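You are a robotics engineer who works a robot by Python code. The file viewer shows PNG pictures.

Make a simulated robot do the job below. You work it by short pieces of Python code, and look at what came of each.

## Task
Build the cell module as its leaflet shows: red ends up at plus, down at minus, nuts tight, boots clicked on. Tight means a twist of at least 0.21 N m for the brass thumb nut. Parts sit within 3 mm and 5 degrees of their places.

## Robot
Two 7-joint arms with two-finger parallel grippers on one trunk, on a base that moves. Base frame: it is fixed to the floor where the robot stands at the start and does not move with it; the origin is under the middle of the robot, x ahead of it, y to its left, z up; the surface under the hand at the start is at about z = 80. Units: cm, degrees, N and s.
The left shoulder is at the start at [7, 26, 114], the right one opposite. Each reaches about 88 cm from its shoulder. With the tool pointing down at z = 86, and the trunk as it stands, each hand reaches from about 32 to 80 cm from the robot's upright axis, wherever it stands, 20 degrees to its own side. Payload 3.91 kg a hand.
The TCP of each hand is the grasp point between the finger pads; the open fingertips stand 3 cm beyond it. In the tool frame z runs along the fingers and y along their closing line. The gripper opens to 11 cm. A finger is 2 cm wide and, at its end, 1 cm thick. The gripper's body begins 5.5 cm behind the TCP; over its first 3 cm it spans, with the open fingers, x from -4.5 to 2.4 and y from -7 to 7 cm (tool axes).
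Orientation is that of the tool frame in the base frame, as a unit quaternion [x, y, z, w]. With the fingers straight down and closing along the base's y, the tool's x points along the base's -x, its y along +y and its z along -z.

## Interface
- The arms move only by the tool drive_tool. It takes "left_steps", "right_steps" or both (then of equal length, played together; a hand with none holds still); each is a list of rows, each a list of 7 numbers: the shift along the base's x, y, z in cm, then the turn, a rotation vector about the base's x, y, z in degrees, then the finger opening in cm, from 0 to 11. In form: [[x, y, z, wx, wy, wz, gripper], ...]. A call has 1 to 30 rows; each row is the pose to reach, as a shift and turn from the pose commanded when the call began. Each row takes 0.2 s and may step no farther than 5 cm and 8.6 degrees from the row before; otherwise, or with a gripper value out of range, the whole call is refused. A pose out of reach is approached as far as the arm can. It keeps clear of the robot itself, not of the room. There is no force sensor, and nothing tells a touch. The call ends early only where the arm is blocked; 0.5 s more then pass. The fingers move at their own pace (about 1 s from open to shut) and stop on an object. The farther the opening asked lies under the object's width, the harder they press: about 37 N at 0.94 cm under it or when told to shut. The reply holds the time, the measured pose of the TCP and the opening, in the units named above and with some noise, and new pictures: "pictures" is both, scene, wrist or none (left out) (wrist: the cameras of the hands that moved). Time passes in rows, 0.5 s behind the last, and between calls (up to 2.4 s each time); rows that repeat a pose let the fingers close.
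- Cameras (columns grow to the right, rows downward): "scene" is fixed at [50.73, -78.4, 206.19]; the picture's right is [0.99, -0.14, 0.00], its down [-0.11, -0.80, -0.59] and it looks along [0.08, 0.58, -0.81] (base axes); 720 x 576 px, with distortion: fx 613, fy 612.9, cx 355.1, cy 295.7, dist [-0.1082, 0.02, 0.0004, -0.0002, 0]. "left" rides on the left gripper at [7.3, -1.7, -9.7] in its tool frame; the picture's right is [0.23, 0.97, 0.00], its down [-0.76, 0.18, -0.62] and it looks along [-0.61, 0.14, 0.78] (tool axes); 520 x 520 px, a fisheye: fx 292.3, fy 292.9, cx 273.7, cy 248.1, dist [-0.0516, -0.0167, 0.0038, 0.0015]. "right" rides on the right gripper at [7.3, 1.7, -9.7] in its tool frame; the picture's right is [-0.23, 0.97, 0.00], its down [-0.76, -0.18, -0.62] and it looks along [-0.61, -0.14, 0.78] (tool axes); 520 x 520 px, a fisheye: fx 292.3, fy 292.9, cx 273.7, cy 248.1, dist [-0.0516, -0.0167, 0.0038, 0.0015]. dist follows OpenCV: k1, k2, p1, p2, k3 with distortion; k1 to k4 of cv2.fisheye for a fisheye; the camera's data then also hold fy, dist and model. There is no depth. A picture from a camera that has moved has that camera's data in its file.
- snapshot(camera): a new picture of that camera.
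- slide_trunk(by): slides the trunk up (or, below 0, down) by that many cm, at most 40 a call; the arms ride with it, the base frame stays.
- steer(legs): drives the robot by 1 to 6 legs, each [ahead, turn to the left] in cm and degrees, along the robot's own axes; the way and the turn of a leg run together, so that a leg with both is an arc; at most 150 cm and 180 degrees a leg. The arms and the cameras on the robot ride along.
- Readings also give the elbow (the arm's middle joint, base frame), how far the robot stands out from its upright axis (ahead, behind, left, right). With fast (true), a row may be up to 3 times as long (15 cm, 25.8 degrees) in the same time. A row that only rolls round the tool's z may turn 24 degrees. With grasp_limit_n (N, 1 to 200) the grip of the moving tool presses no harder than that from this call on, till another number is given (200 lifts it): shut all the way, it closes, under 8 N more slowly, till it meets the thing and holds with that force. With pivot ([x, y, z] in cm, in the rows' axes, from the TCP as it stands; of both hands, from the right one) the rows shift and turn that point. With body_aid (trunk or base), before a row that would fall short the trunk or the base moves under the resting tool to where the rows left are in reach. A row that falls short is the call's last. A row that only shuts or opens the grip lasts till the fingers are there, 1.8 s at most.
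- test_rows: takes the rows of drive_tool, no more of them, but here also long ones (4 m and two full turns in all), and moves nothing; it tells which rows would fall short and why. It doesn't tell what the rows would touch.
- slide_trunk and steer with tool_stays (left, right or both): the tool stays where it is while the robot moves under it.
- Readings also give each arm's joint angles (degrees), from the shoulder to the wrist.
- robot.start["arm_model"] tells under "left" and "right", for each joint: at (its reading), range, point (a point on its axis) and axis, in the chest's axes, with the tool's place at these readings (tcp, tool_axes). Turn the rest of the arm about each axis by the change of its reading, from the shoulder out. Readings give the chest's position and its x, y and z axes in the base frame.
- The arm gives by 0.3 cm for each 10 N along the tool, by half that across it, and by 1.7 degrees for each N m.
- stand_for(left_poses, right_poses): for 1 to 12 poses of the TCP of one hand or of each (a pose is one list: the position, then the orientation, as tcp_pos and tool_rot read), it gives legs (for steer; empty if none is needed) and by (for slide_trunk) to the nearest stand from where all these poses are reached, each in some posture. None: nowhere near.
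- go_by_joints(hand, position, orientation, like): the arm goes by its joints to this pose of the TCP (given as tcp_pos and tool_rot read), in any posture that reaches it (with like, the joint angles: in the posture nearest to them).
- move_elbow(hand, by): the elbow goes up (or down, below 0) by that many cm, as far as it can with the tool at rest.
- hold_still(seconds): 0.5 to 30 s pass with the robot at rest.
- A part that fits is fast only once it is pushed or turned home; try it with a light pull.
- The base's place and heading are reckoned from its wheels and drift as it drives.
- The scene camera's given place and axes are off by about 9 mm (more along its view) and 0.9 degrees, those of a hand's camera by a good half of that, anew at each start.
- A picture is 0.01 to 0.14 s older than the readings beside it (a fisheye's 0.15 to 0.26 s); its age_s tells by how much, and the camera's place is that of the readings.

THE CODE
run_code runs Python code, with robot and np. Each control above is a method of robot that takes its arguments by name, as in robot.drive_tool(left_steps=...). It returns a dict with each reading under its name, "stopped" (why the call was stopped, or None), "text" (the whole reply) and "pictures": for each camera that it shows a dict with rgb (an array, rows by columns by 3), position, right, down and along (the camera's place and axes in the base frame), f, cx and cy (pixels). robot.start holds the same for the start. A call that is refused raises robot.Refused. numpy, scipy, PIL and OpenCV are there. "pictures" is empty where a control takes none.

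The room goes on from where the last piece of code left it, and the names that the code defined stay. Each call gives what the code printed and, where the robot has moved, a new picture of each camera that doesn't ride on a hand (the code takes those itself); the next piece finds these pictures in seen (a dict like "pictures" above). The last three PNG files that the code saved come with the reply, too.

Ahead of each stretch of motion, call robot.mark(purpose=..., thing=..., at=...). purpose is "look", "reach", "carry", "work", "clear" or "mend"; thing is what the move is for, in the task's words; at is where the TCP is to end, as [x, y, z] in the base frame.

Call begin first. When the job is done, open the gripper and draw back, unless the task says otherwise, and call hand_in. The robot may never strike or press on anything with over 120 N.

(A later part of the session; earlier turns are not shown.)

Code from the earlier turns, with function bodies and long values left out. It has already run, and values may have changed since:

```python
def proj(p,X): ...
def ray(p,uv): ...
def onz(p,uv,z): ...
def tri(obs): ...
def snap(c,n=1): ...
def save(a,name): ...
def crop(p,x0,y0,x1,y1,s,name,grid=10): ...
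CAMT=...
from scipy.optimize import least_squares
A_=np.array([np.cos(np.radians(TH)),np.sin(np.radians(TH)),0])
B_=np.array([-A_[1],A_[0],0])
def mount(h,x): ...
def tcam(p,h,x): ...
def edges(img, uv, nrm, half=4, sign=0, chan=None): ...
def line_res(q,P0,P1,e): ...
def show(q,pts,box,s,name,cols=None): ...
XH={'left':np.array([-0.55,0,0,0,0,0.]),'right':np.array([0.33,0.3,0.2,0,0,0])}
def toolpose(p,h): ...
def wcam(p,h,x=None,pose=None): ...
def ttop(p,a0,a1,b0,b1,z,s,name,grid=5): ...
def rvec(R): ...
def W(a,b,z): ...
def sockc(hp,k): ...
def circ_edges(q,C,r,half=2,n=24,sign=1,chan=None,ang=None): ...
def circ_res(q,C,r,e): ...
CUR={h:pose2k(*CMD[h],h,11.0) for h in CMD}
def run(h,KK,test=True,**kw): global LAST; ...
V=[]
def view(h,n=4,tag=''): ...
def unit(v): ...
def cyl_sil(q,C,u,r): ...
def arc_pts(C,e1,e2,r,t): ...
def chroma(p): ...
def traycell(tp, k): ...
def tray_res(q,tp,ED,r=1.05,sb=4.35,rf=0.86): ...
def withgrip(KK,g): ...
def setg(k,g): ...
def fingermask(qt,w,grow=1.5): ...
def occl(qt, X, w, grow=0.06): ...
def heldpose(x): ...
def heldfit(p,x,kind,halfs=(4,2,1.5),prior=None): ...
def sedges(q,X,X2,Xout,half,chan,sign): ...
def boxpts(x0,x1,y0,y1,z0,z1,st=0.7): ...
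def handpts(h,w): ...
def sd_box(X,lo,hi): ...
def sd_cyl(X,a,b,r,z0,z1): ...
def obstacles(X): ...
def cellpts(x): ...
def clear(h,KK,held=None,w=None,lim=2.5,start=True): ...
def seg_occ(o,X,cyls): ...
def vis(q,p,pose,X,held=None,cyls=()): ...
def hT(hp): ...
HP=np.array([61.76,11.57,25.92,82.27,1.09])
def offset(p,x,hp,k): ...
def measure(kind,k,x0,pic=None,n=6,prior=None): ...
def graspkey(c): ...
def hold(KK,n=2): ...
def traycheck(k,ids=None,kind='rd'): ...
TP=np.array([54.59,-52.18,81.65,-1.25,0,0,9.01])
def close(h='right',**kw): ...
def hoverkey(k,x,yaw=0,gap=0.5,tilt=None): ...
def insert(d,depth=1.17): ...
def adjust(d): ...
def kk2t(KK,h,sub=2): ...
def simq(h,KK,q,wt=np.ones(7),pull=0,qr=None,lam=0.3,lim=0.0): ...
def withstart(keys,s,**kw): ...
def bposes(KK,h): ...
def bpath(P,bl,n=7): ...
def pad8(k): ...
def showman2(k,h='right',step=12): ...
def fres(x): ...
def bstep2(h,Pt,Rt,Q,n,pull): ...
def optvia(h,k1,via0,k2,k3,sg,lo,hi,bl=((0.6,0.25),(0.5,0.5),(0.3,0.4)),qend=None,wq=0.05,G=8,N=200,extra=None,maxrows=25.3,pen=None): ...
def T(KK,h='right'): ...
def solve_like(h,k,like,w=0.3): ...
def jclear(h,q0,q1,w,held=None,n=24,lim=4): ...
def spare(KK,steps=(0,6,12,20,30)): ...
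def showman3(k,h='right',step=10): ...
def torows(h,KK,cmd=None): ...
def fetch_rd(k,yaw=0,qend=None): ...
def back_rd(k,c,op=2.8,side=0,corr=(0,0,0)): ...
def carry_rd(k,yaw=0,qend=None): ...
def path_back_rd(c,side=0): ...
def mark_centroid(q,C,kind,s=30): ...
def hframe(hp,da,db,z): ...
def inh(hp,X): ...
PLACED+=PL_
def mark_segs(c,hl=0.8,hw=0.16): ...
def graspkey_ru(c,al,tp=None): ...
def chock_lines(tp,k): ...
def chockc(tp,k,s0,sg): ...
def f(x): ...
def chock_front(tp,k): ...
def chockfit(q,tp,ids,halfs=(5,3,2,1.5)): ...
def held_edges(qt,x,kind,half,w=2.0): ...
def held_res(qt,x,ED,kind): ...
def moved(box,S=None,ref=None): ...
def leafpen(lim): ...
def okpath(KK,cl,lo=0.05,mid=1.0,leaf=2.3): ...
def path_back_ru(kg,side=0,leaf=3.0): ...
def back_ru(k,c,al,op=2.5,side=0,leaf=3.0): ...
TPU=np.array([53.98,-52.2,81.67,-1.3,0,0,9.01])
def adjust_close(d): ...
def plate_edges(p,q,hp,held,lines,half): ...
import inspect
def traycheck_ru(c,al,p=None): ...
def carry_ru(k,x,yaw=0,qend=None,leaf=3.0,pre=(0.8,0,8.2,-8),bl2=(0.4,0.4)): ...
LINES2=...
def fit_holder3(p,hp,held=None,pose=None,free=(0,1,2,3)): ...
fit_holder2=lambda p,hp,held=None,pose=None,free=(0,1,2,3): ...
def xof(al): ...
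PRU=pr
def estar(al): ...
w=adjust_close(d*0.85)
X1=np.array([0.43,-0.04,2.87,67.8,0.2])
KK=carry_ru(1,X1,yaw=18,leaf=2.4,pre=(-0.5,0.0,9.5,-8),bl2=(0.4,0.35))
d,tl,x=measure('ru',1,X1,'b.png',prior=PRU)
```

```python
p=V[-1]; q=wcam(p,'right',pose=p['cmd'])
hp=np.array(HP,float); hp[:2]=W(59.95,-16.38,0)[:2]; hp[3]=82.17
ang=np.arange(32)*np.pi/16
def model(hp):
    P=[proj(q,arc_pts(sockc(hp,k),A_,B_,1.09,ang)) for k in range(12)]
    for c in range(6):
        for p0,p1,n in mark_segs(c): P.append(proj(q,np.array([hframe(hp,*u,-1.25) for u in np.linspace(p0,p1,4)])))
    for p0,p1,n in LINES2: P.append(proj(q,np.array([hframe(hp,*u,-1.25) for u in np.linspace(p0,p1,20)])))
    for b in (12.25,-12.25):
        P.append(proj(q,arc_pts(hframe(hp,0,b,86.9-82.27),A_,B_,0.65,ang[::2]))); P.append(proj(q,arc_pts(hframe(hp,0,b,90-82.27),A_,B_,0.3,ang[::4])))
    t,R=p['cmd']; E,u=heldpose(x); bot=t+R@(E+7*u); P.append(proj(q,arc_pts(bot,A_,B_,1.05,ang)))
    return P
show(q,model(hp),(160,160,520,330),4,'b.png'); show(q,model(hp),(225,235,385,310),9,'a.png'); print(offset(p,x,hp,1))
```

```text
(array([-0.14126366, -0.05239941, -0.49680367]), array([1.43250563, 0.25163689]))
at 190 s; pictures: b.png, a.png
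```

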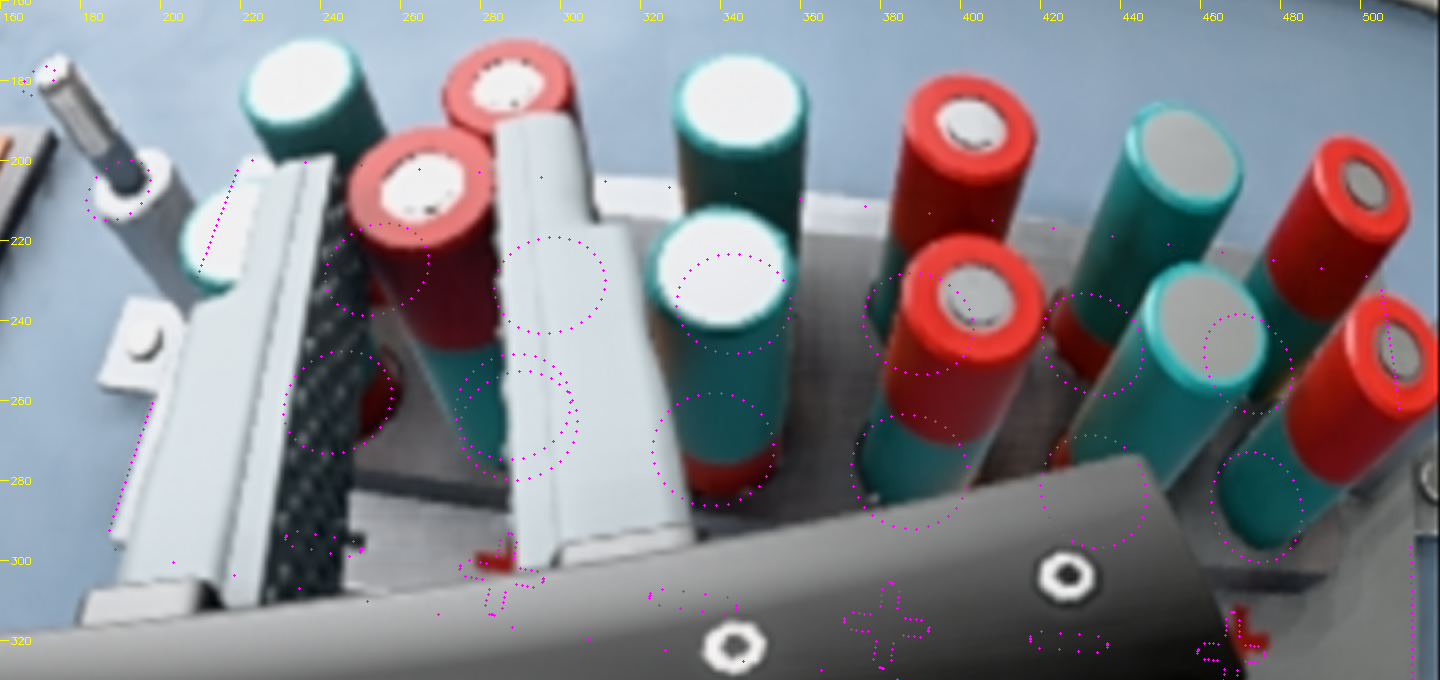

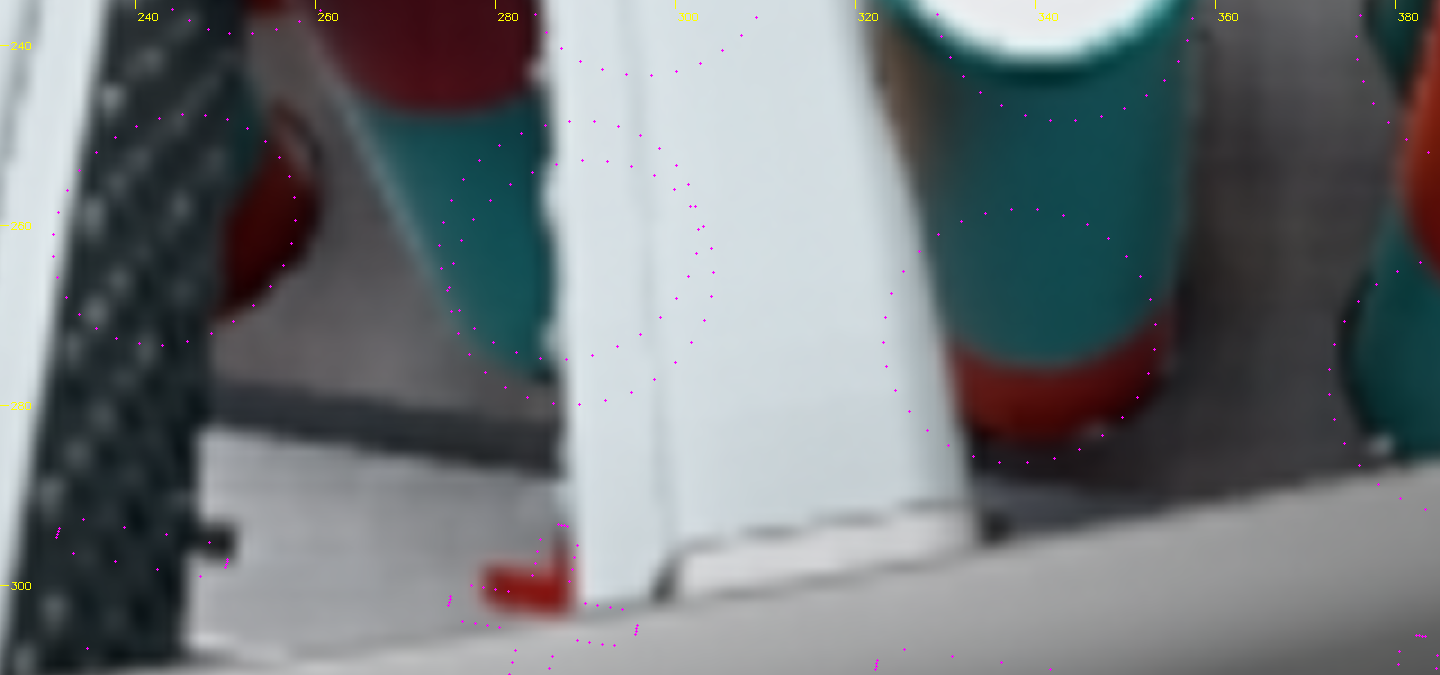

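```python
hp=np.array(HP,float); hp[:2]=W(60.08,-16.5,0)[:2]; hp[3]=82.17
man={0:[(259.8,256),(259.2,261),(256.5,265.3),(252.5,268.5),(259,251.5),(256.5,247.5)],2:[(354.3,272),(352.5,278),(349,281.2),(340,284.2),(334,283.3)],3:[(373.8,273),(374.5,279),(375.5,267)]}
g=q['rgb'][...,1]
EC=[]
for k,pts in man.items():
    C=sockc(hp,k); X=np.array([onz(q,u,hp[3]) for u in pts])-C; a=np.arctan2(X[:,1],X[:,0])
    e,st=circ_edges(q,C,1.09,2.0,chan=g,ang=a); EC.append((k,e[st>3])); print(k,st.round(0),(e-np.array(pts)).round(1).tolist())
PE=[m for m in plate_edges(p,q,hp,x,LINES2[:1],2) if len(m[2])]
M=[]
for c in (0,1,5):
    for p0,p1,n in mark_segs(c):
        pts=np.linspace(p0,p1,4); dd=unit(p1-p0)
        X=np.array([hframe(hp,*u,-1.25) for u in pts]); uv=proj(q,X)
        m={0:uv[:,0]>247.5,1:(uv[:,0]<286)&(uv[:,1]<301),5:uv[:,0]>469.5}[c]
        if not m.any(): continue
        X2=np.array([hframe(hp,*(u+0.01*dd),-1.25) for u in pts]); Xo=np.array([hframe(hp,*(u+0.02*n),-1.25) for u in pts])
        e,st=sedges(q,X[m],X2[m],Xo[m],2,g,1)
        if (st>8).any(): M.append((p0,p1,e[st>8]))
def f(y):
    h=hp.copy(); h[:4]=y; return np.concatenate([circ_res(q,sockc(h,k),h[4],e) for k,e in EC]+[line_res(q,hframe(h,*p0,-1.25),hframe(h,*p1,-1.25),e) for p0,p1,e in PE+M]+[[(h[2]-HP[2])*2,(h[3]-82.17)*5]])
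s=least_squares(f,hp[:4],loss='cauchy',f_scale=0.5); hp[:4]=s.x; print(hT(hp).round(2),s.fun.round(1)); print(offset(p,x,hp,1))
show(q,model(hp),(225,235,385,310),9,'a.png')
```

```text
0 [15. 22. 29. 32. 19.  0.] [[1.0, -0.1], [0.5, 0.2], [0.1, 0.0], [0.4, 0.6], [-1.9, 1.1], [0.1, -0.4]]
2 [ 0. 11. 11.  5.  0.] [[2.8, 0.3], [1.3, 0.8], [0.7, 0.8], [-0.0, 0.9], [-0.9, 2.2]]
3 [15. 15.  0.] [[-0.3, -0.1], [-0.1, 0.0], [-0.2, -0.2]]
[ 60.13 -16.51  82.22   0.15   1.09] [-1.  -0.7  0.1 -0.2  1.7 -1.4 -0.9 -1.  -1.3 -0.9  0.4 -0.2 -0.5 -0.3  0.  -0.3  0.  -0.8 -0.9 -0.9 -1.   0.1  0.1  0.1  0.2  0.3  0.1 -0.2  0.   0.3 -1.1 -1.  -0.9 -0.8  0.4  0.3  0.1  0.1  0.5
  0.6  0.2  0.   0.6  0.3  0.   0.1 -1.2 -1.1  0.3  0.2]
(array([ 0.02373549, -0.18348945, -0.45145506]), array([1.43250563, 0.25163689]))
at 190 s; pictures: a.png
```

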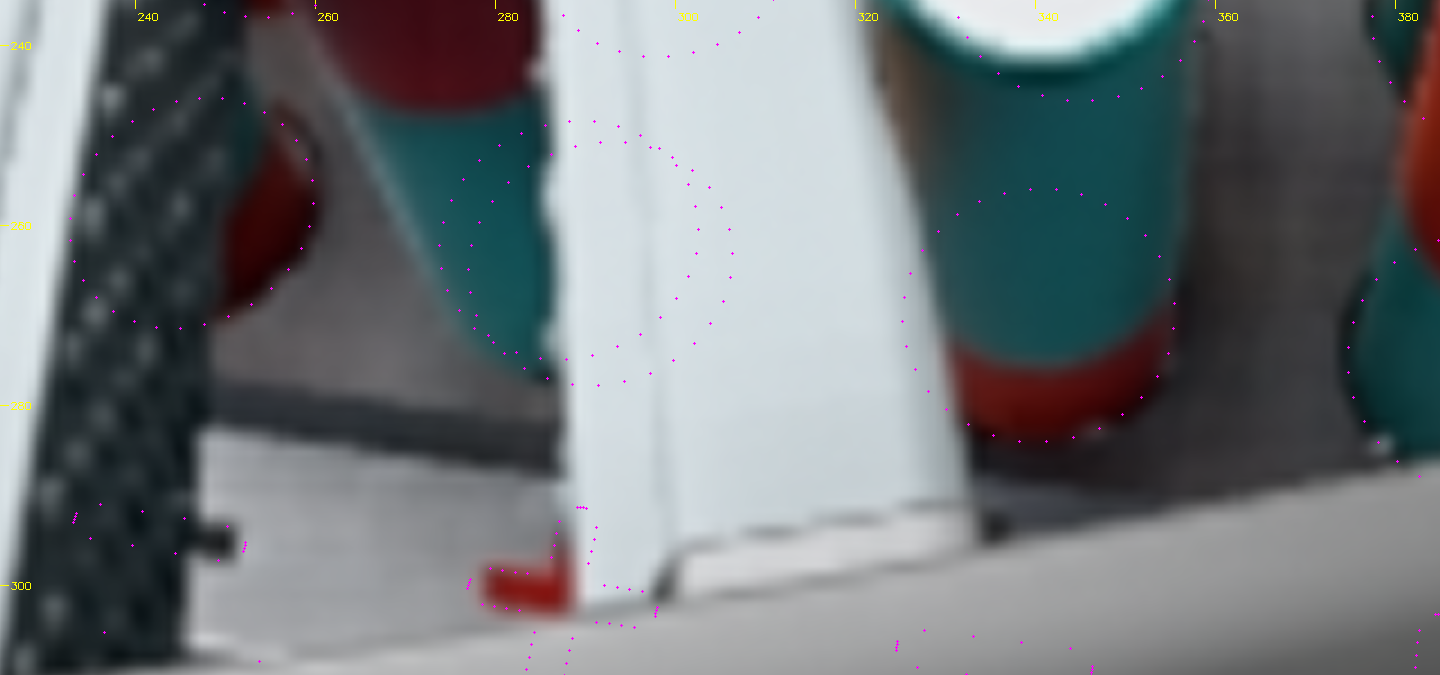

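```python
qt=tcam(chroma(p),'right',XH['right']); xx=np.array([0.36,-0.04,2.87,67.6,0.2])
for it in range(3):
    ED=held_edges(qt,xx,'ru',2)
    E_,u_=heldpose(xx); sil,e1,e2,am=cyl_sil(qt,E_,u_,1.05); t=np.linspace(-1,1,31)*am*0.95
    X=arc_pts(E_+6.95*u_,e1,e2,1.05,t); e,st=sedges(qt,X,arc_pts(E_+6.95*u_,e1,e2,1.05,t+0.01),X+0.05*u_,2,qt['rg'],1); uv=proj(qt,X); ED['end']=e[(st>2)&(uv[:,0]<285)]
    s=least_squares(lambda y:np.r_[held_res(qt,y,ED,'ru'),(y-xx)*PRU],xx,loss='cauchy',f_scale=0.4); xx=s.x
print(xx.round(2),len(ED['end']),offset(p,xx,hp,1)); x=xx
show(q,model(hp)[1:2]+model(hp)[-1:]+list(ED.values()),(240,185,320,290),11,'a.png')
```

```text
[ 0.28 -0.05  2.94 67.78  0.2 ] 10 (array([ 0.12149915, -0.16747233, -0.36596768]), array([ 0.08179877, -0.18571763]))
at 190 s; pictures: a.png
```

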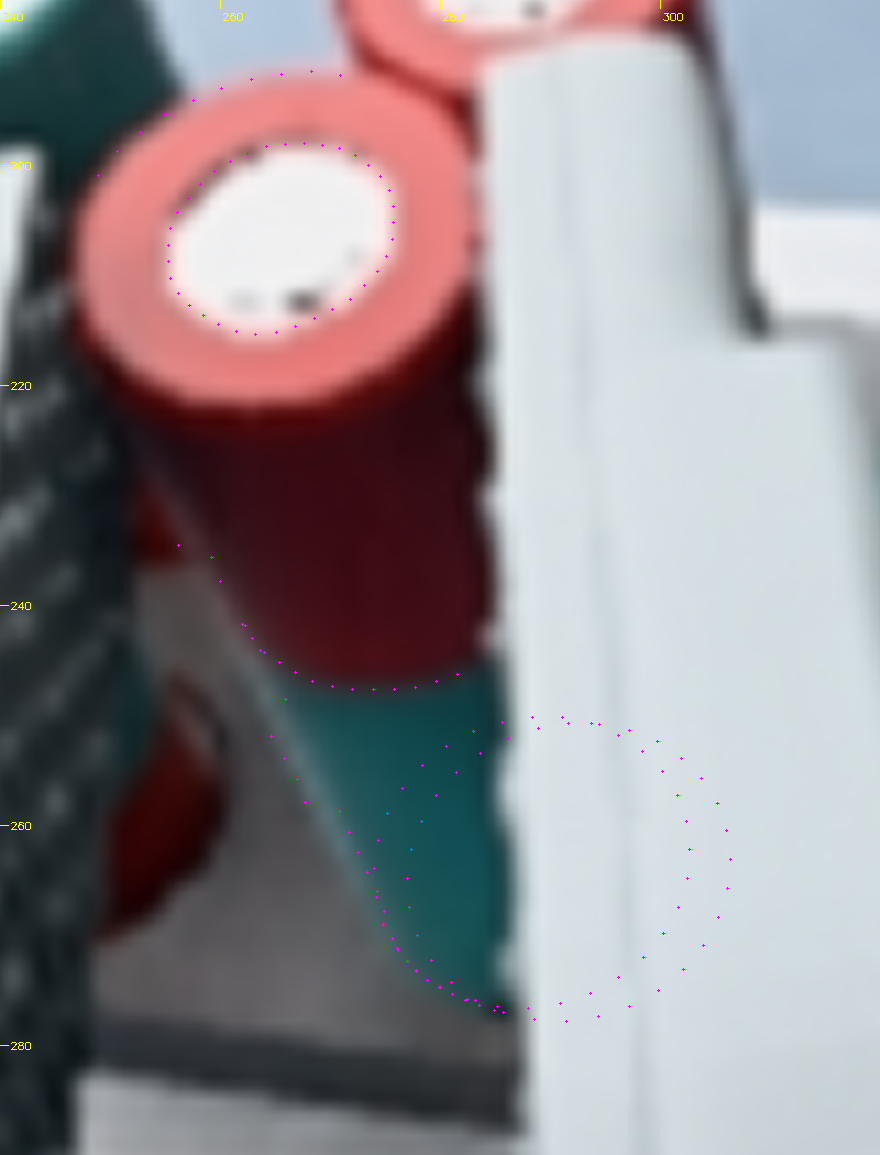

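```python
k0=CUR['right'].copy(); rows=[k0+[0.11,-0.15,z,0,0,0,0,0] for z in (0,-0.15,-0.35,-0.65,-1.1,-1.55,-1.55,-1.55)]
run('right',np.array(rows))
p=view('right',6,'seated'); q=wcam(p,'right',pose=p['cmd']); hp2=hp.copy()
show(q,model(hp2)[:12]+list(ED.values()),(160,150,520,330),4,'b.png')
```

```text
t=191.8 n=8 err [-0.12 -0.06  0.22] [ 0.14  0.09 -0.13] grip 1.95 q [  63.   13. -127.   53.  -60.  -66.   21.] trunk 139.94
at 192 s; pictures: scene, b.png
```

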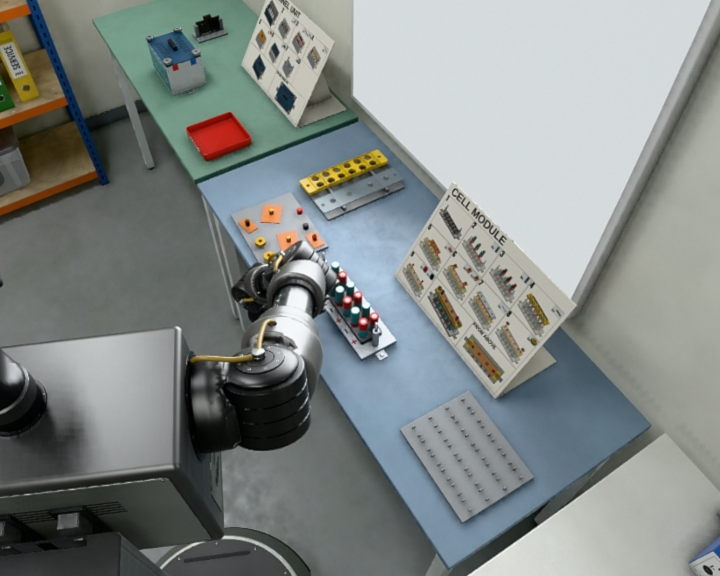

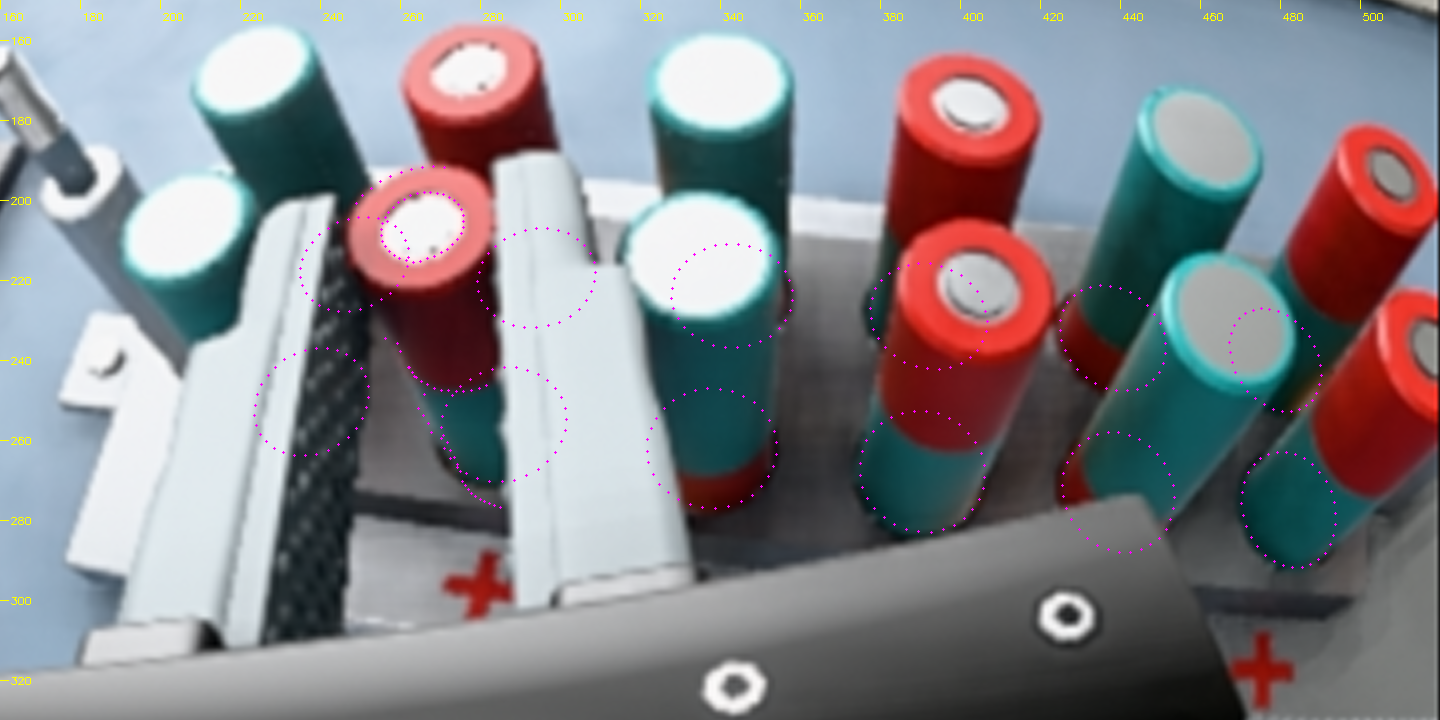

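```python
S2=snap('scene',8); L2=view('left',6,'parked'); R2=p
crop(S2,215,135,425,285,6,'a.png',True)
save(L2['rgb'],'b.png') if False else crop(L2,0,0,520,520,2,'b.png',False)
crop(R2,0,0,520,520,2,'c.png',False)
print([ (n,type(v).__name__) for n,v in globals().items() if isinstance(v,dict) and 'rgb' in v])
print(len(V),[ (i,v['h'][0],v['tag']) for i,v in enumerate(V)])
```

```text
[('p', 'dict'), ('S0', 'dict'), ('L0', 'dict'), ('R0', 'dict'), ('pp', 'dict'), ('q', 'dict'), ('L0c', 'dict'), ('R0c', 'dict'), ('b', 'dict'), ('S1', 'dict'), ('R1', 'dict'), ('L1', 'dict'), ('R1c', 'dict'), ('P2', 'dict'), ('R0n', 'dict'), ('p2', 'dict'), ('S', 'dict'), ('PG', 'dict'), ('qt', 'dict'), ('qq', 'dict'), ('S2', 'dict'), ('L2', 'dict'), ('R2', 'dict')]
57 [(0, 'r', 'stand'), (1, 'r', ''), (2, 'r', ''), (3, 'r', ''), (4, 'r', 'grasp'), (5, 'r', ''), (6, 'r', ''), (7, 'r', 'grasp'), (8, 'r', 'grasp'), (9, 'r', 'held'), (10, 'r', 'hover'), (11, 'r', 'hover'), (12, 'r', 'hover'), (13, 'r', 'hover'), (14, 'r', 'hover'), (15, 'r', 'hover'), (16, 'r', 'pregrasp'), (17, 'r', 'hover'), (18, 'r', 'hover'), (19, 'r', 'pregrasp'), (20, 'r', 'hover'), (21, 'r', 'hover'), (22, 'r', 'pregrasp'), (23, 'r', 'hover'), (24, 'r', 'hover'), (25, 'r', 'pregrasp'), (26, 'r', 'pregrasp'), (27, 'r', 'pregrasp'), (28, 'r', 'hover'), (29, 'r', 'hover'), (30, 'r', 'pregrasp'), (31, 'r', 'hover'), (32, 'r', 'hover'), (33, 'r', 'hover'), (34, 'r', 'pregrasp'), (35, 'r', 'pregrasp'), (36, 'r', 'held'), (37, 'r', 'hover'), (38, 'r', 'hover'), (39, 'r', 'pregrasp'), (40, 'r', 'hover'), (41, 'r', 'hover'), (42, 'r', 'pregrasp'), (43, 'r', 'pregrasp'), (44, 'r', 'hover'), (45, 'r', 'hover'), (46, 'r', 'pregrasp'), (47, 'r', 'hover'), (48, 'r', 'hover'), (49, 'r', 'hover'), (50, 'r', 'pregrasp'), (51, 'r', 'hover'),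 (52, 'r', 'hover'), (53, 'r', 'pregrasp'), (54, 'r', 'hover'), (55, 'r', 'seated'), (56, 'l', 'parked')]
at 192 s; pictures: a.png, b.png, c.png
```

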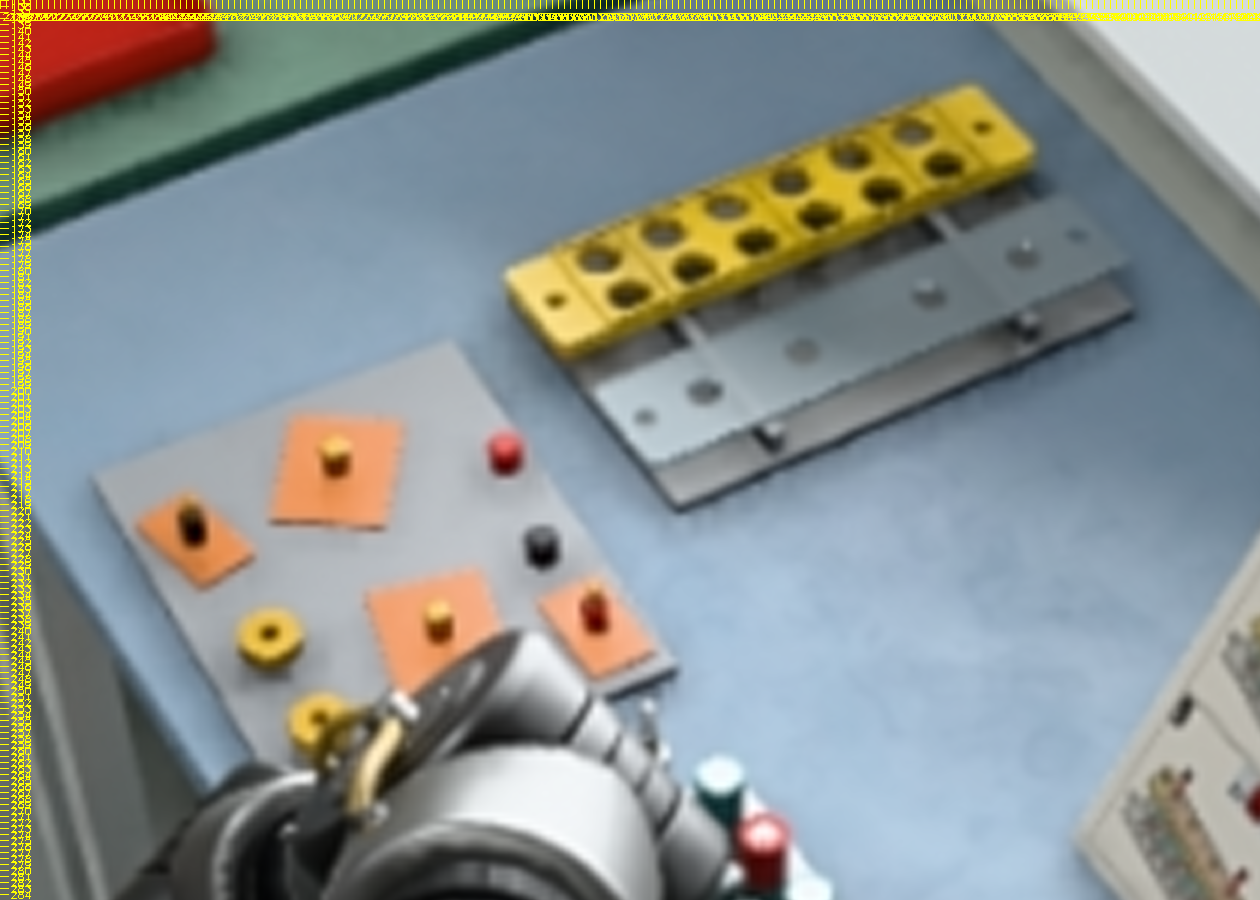

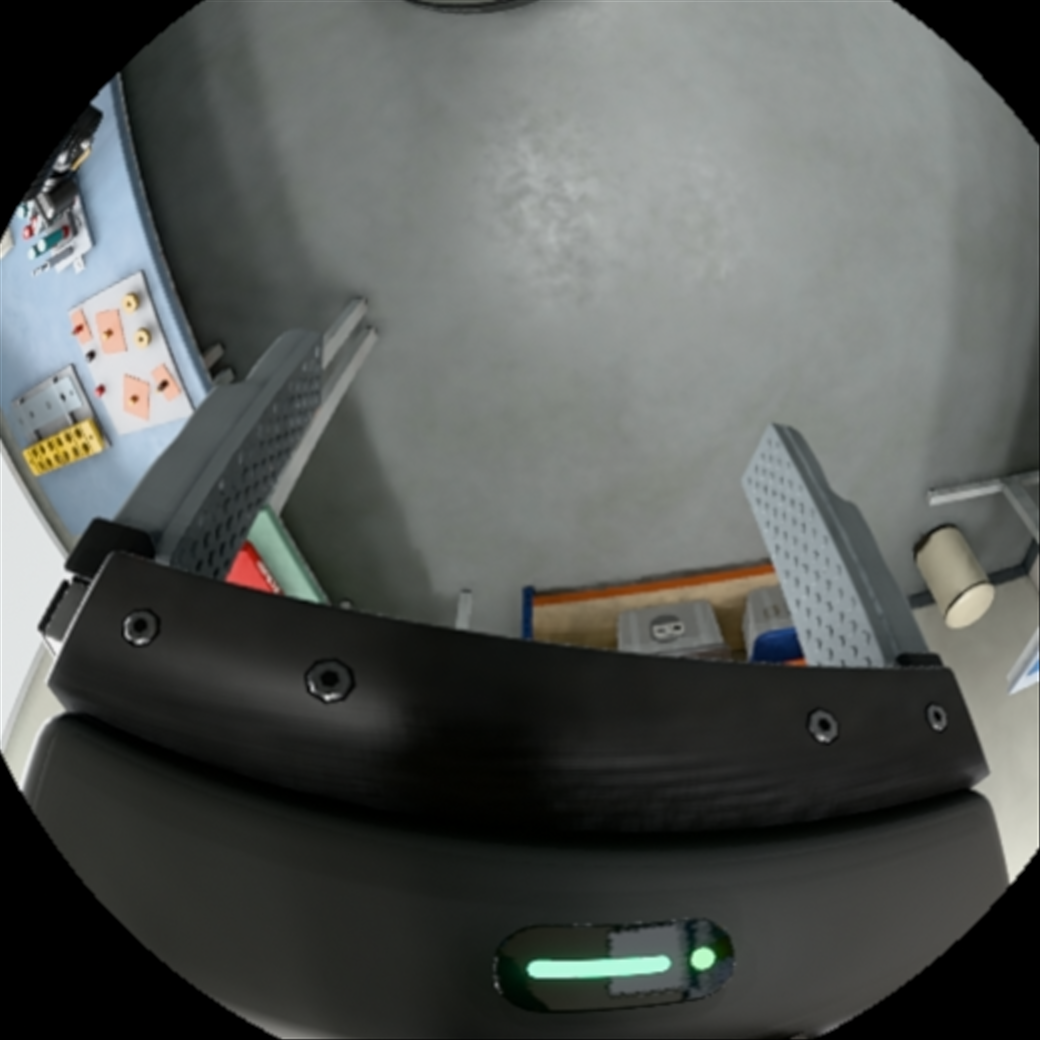

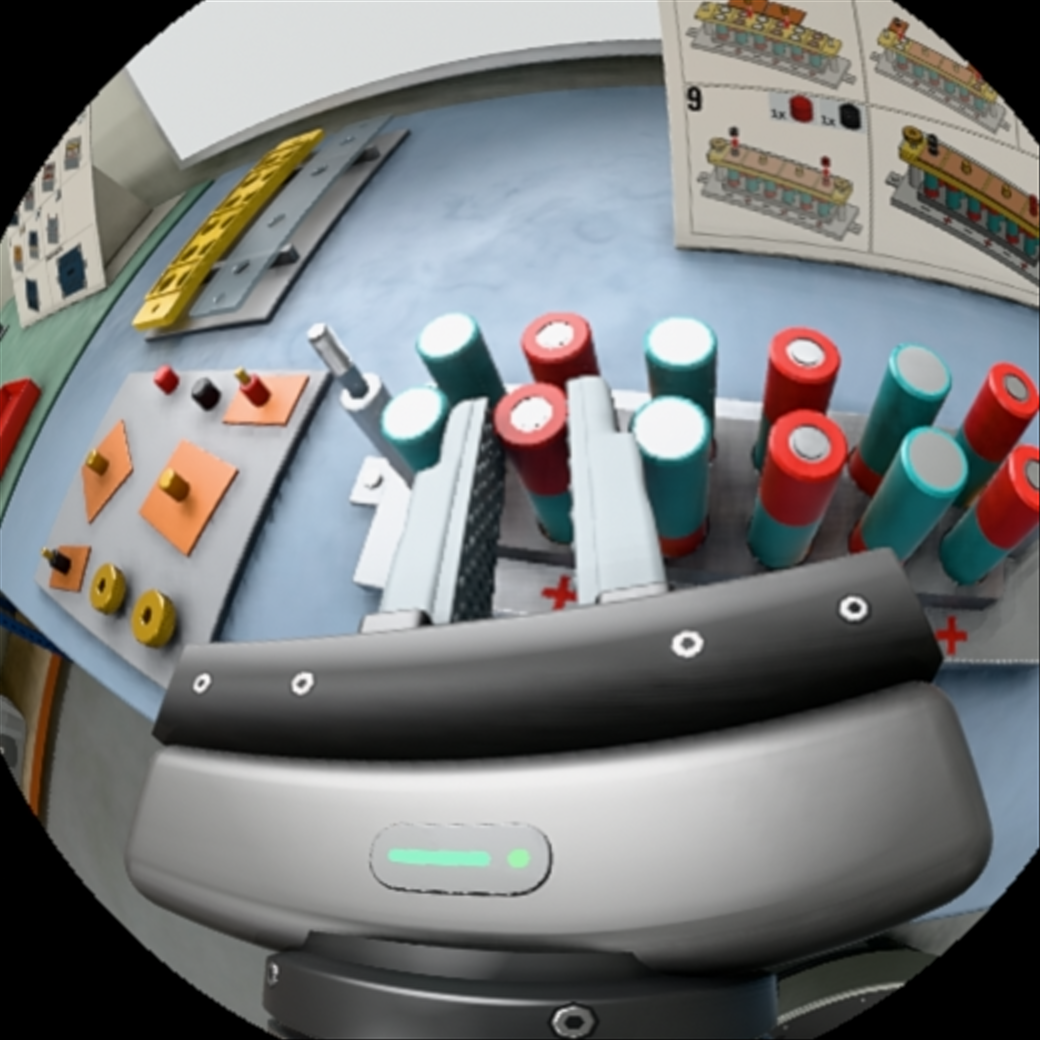

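```python
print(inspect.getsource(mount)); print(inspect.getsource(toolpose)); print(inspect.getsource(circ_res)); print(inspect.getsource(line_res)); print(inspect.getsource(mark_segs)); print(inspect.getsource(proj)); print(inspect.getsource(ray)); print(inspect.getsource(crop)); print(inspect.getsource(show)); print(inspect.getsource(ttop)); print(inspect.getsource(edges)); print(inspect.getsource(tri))
for i,v in enumerate(V):
    if v['h']=='right':
        t,R=toolpose(v,'right'); dp=t-v['cmd'][0]; dw=rvec(R@v['cmd'][1].T)
        print(i,v['tag'],v['k'].round(0)[:6].astype(int).tolist(),np.array([dp@A_,dp@B_,dp[2]]).round(2).tolist(),dw.round(1).tolist(),hT(v['hp'])[:3].round(2).tolist() if 'hp' in v else '')
```

```text
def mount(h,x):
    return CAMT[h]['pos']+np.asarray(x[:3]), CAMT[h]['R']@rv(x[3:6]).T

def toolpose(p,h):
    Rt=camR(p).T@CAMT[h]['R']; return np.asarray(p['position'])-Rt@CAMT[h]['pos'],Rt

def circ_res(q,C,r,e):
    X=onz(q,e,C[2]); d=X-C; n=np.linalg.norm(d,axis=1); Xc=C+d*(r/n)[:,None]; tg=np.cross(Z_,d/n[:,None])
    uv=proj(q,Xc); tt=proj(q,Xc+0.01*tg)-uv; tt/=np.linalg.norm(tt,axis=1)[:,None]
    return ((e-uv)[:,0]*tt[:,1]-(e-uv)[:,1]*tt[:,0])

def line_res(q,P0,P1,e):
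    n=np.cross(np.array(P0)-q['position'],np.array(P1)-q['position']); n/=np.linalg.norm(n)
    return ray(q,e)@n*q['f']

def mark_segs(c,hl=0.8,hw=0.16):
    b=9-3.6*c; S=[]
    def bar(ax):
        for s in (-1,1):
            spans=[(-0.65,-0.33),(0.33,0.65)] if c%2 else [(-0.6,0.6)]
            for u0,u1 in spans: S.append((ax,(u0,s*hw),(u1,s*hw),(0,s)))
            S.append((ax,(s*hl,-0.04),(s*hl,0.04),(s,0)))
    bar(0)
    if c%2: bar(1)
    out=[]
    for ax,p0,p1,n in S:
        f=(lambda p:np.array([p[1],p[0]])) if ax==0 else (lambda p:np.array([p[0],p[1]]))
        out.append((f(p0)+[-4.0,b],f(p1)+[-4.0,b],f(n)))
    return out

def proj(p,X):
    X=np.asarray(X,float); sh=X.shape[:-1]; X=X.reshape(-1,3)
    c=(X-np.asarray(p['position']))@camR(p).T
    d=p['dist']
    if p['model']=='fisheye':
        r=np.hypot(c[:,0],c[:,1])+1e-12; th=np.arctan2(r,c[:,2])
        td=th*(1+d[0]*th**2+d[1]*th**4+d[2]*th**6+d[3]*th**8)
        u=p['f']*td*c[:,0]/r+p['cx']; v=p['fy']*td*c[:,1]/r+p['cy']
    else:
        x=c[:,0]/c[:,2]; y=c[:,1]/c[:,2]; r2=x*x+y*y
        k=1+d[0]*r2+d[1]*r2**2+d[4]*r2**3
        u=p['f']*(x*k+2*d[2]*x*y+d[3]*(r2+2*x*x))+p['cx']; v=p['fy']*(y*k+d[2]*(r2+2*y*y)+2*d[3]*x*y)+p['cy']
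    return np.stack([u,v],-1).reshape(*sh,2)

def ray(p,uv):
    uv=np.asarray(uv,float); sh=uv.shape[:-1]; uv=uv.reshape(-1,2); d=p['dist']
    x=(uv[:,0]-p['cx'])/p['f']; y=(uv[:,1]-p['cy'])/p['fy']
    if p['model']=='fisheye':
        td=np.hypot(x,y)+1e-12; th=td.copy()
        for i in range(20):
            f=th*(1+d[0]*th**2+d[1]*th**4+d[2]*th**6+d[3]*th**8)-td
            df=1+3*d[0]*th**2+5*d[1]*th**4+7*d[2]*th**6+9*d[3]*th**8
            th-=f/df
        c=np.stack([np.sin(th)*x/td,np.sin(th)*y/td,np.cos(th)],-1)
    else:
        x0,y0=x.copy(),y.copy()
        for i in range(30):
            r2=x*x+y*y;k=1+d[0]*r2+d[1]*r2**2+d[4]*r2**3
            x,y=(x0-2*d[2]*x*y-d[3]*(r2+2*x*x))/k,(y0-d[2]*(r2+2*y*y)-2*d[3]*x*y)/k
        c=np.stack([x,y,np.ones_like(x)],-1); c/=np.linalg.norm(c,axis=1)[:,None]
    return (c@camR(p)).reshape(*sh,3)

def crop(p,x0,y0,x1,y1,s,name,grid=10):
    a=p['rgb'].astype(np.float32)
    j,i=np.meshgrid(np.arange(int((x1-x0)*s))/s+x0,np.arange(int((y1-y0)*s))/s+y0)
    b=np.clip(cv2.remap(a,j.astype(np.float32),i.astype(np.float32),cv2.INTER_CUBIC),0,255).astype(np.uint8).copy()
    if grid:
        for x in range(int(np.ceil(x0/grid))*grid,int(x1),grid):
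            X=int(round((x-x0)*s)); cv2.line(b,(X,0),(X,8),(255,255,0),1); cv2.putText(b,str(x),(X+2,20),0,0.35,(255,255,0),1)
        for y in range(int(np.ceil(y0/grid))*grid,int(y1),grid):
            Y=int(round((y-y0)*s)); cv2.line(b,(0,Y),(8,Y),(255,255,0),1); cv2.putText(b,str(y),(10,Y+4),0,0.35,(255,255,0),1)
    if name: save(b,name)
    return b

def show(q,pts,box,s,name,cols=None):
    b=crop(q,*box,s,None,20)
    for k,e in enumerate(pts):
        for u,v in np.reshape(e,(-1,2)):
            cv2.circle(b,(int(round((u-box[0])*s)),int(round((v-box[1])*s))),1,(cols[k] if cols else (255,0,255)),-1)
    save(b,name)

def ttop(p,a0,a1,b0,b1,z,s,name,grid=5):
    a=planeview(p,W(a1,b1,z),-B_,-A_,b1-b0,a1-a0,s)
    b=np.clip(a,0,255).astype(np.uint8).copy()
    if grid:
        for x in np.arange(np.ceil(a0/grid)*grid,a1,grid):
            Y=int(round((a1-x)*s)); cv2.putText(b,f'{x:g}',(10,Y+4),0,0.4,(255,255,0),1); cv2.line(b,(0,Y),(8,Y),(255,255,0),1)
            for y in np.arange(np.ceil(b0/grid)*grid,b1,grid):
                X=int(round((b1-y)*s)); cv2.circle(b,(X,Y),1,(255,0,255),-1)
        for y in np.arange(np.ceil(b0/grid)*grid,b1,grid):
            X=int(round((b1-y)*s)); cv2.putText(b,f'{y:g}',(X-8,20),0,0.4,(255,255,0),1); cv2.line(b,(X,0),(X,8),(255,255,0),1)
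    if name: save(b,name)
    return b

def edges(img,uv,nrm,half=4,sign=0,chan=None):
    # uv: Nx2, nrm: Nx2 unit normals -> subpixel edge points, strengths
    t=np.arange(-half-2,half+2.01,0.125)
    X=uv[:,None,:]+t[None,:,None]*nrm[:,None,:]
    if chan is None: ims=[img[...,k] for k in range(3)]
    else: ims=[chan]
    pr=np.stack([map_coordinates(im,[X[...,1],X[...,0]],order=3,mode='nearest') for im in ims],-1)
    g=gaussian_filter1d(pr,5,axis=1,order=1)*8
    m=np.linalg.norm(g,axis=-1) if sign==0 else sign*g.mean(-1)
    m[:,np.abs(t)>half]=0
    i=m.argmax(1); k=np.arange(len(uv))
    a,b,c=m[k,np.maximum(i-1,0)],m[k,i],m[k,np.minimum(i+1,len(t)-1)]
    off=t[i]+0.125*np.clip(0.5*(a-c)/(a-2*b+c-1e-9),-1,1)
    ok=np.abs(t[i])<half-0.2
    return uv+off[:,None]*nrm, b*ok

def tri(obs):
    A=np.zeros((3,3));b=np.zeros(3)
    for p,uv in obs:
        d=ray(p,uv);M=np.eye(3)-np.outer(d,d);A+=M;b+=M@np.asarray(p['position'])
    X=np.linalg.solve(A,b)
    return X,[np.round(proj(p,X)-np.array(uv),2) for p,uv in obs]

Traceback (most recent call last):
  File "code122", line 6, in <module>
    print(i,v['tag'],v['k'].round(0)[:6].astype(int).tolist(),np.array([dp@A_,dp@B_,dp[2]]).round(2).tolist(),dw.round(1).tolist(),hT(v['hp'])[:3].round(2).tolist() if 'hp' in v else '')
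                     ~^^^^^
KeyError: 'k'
at 192 s; pictures: none, as the robot has not moved
```

```python
for i,v in enumerate(V):
    if v['h']=='right' and 'k' in v:
        t,R=toolpose(v,'right'); dp=t-v['cmd'][0]; dw=rvec(R@v['cmd'][1].T)
        print(i,v['tag'],v['k'].round(0)[:6].astype(int).tolist(),np.array([dp@A_,dp@B_,dp[2]]).round(2).tolist(),dw.round(1).tolist(),hT(v['hp'])[:3].round(2).tolist() if 'hp' in v else '', 'x' in v, v.get('placed'))
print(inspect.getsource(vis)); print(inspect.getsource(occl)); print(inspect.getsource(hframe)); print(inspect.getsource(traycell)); print(CAMT, XH)
```

```text
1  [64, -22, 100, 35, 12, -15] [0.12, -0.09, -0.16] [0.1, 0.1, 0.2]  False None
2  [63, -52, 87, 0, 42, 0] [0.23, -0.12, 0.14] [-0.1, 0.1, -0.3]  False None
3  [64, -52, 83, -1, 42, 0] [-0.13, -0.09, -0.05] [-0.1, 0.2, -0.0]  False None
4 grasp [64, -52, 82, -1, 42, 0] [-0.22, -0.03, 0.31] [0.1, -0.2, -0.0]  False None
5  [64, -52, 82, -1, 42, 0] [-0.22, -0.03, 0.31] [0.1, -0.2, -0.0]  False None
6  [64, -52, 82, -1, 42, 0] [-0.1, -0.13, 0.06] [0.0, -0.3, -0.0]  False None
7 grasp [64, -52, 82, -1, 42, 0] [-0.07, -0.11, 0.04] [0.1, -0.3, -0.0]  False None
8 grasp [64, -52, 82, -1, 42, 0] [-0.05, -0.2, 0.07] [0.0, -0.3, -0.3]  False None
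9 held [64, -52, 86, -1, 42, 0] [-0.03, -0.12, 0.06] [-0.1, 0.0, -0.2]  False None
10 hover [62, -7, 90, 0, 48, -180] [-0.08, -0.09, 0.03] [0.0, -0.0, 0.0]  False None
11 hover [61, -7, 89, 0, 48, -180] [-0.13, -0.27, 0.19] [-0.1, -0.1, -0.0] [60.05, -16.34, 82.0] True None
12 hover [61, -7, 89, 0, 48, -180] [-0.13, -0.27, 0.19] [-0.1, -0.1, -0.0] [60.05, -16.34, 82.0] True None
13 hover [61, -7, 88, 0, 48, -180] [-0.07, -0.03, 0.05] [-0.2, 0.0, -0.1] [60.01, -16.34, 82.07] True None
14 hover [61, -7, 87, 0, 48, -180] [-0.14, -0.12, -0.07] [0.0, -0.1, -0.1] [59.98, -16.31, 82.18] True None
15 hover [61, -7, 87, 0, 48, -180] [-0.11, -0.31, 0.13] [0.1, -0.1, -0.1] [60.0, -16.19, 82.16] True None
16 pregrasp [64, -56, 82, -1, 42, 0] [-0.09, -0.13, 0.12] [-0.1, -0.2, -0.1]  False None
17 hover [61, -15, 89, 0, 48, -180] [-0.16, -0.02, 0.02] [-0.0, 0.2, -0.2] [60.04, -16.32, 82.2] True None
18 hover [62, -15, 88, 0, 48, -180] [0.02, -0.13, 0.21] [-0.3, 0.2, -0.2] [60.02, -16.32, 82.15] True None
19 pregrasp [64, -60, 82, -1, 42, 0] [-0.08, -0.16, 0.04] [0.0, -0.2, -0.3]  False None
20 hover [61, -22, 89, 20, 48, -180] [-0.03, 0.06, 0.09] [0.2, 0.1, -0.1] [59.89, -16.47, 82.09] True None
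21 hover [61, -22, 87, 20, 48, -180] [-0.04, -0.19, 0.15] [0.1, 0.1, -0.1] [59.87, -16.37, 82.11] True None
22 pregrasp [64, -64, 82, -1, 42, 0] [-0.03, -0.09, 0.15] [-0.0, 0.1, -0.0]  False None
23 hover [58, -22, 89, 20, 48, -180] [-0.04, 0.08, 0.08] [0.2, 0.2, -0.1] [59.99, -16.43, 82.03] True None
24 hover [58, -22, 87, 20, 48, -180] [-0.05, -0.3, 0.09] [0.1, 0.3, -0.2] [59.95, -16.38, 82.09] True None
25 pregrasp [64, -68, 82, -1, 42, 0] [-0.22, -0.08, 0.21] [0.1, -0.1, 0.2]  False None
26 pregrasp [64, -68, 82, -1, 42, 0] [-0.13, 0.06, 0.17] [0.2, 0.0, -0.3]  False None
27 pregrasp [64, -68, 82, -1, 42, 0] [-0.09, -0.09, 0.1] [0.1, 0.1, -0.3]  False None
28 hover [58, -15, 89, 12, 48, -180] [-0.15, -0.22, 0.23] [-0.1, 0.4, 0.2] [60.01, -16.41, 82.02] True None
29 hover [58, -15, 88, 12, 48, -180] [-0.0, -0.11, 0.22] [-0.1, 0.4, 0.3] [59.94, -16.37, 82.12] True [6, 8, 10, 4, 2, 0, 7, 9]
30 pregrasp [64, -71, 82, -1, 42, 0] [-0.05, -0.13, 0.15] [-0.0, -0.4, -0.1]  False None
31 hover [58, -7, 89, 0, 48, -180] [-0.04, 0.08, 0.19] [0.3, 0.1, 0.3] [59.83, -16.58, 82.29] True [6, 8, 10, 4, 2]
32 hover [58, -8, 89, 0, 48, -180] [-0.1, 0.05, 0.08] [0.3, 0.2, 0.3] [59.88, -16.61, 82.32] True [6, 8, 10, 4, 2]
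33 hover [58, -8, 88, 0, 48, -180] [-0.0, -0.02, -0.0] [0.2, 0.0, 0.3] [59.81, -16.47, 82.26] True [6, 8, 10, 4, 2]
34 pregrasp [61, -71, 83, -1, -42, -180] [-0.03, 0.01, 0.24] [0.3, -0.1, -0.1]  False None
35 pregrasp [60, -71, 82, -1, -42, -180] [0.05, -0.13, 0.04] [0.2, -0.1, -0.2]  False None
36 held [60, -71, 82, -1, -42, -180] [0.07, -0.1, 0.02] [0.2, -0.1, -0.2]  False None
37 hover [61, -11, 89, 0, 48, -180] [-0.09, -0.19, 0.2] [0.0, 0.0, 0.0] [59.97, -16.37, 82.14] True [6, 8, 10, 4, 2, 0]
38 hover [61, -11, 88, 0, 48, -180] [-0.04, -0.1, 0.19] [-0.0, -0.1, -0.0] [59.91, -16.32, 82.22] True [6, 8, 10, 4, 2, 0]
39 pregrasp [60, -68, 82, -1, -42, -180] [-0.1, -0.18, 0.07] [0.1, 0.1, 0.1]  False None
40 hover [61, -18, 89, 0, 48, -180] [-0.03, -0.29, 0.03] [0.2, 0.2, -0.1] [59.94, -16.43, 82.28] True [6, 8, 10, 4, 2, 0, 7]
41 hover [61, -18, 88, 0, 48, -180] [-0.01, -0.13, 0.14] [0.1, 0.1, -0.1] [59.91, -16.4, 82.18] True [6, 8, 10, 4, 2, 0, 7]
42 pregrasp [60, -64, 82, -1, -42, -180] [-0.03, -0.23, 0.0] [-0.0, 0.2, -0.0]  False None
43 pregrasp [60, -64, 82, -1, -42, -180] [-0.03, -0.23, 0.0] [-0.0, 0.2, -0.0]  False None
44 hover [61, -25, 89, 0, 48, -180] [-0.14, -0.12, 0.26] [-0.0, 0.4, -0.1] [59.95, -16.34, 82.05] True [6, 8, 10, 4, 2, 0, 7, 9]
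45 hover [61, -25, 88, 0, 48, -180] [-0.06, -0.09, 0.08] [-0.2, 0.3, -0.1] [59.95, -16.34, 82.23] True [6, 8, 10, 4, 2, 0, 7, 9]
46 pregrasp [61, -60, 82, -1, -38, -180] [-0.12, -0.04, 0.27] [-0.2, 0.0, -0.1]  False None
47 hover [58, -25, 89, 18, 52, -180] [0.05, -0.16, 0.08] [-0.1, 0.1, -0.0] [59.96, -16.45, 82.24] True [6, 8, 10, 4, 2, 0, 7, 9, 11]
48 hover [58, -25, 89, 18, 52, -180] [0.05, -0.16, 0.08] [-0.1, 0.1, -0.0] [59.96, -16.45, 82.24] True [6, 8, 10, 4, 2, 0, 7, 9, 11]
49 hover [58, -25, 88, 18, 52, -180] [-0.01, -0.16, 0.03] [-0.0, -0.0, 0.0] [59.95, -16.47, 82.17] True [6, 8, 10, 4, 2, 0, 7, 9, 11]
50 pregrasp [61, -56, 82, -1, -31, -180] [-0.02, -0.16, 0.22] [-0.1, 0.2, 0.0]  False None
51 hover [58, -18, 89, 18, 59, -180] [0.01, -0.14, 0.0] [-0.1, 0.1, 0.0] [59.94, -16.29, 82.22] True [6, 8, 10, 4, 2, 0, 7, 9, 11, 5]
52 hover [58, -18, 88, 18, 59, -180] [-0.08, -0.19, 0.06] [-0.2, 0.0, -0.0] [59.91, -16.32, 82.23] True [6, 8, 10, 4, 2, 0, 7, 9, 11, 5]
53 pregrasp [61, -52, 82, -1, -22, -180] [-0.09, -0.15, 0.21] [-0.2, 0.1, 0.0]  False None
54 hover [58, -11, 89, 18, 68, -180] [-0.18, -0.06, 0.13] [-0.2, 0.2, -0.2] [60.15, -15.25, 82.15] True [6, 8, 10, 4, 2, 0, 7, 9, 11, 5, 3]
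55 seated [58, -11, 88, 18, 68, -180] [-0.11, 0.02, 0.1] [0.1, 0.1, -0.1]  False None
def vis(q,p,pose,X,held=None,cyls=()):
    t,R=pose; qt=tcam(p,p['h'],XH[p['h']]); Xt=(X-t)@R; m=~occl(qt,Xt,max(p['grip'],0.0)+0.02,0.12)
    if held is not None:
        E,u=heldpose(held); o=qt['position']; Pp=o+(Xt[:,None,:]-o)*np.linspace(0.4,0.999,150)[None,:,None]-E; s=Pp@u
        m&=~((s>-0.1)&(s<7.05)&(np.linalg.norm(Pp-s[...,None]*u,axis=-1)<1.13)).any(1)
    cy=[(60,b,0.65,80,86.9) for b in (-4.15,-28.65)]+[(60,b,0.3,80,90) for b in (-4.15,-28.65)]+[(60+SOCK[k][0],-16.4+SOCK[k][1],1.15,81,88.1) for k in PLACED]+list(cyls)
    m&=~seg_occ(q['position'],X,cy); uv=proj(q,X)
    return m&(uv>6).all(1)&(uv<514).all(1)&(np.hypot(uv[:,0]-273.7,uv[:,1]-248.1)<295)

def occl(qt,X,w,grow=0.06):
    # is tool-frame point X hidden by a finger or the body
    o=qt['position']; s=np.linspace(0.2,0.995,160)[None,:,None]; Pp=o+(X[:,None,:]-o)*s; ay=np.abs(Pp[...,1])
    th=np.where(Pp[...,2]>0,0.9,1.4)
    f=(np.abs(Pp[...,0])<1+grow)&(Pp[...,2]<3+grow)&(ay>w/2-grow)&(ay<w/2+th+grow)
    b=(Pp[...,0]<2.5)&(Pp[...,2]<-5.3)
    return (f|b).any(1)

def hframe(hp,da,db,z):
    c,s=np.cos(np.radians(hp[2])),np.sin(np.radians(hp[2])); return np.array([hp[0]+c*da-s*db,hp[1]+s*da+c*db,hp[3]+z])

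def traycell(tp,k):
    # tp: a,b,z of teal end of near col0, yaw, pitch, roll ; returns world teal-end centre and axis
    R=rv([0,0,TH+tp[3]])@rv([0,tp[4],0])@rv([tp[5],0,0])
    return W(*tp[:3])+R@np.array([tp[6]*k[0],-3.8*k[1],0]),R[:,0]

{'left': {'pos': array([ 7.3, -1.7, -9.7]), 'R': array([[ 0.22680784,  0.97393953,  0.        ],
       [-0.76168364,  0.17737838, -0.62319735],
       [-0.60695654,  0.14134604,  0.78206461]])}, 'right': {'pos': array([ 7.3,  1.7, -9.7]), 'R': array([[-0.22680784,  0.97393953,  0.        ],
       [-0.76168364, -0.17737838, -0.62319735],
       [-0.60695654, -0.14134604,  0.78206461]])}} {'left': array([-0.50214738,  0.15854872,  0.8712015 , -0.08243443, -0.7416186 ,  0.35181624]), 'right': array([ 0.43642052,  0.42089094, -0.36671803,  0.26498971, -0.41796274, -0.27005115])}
at 192 s; pictures: none, as the robot has not moved
```

```python
import time
order=[6,8,10,4,2,0,7,9,11,5,3,1]
npl={11:0,13:0,14:0,15:0,17:1,18:1,20:2,21:2,23:3,24:3,28:4,29:4,31:5,32:5,33:5,37:6,38:6,40:7,41:7,44:8,45:8,47:9,49:9,51:10,52:10}
PL0=PLACED[:]; OBS=[]
def gather_h(p,hp,held):
    q=wcam(p,'right',pose=p['cmd']); t=np.arange(32)*np.pi/16; E=[]; M=[]; half=1.6
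    for k in range(12):
        if k in PLACED: continue
        C=sockc(hp,k); m=vis(q,p,p['cmd'],arc_pts(C,np.array([1.,0,0]),np.array([0,1.,0]),hp[4],t),held)
        if m.sum()<3: continue
        e,st=circ_edges(q,C,hp[4],half,chan=q['rgb'][...,2],ang=t[m]); g=st>10
        if g.sum()>2: E.append((k,e[g]))
    for c in range(6):
        ctr=np.array([hframe(hp,-4+u,9-3.6*c+v,-1.25) for u in (-0.5,0,0.5) for v in (-0.9,0,0.9)])
        if not vis(q,p,p['cmd'],ctr,held).all(): continue
        for p0,p1,n in mark_segs(c):
            L=np.linalg.norm(p1-p0); ss=np.linspace(0,1,max(2,int(L/0.2)))[:,None]; pts=p0+(p1-p0)*ss; dd=(p1-p0)/L
            X=np.array([hframe(hp,*u,-1.25) for u in pts]); X2=np.array([hframe(hp,*(u+0.01*dd),-1.25) for u in pts]); Xo=np.array([hframe(hp,*(u+0.02*n),-1.25) for u in pts])
            e,st=sedges(q,X,X2,Xo,half,q['rgb'][...,1],1); g=st>8
            if g.any(): M.append((p0,p1,e[g]))
    return E,M
t0=time.time()
for i,n in npl.items():
    PLACED[:]=order[:n]; v=V[i]; E,M=gather_h(v,v['hp'],v['x']); OBS.append(('h',i,E,M))
PLACED[:]=PL0
print([(i,sum(len(e) for k,e in E),sum(len(m[2]) for m in M)) for _,i,E,M in OBS],time.time()-t0)
print(TP,TPU)
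for i in (16,35):
    crop(V[i],60,20,480,320,3,'a.png' if i==16 else 'b.png',20)
```

```text
[(11, 312, 0), (13, 313, 0), (14, 317, 0), (15, 309, 0), (17, 197, 0), (18, 206, 0), (20, 145, 36), (21, 161, 36), (23, 183, 33), (24, 191, 49), (28, 143, 0), (29, 157, 0), (31, 129, 69), (32, 129, 70), (33, 125, 70), (37, 92, 0), (38, 90, 0), (40, 75, 0), (41, 84, 0), (44, 17, 0), (45, 26, 0), (47, 29, 47), (49, 32, 53), (51, 21, 12), (52, 29, 12)] 14.971177816390991
[ 54.59 -52.18  81.65  -1.25   0.     0.     9.01] [ 53.98 -52.2   81.67  -1.3    0.     0.     9.01]
at 192 s; pictures: a.png, b.png
```

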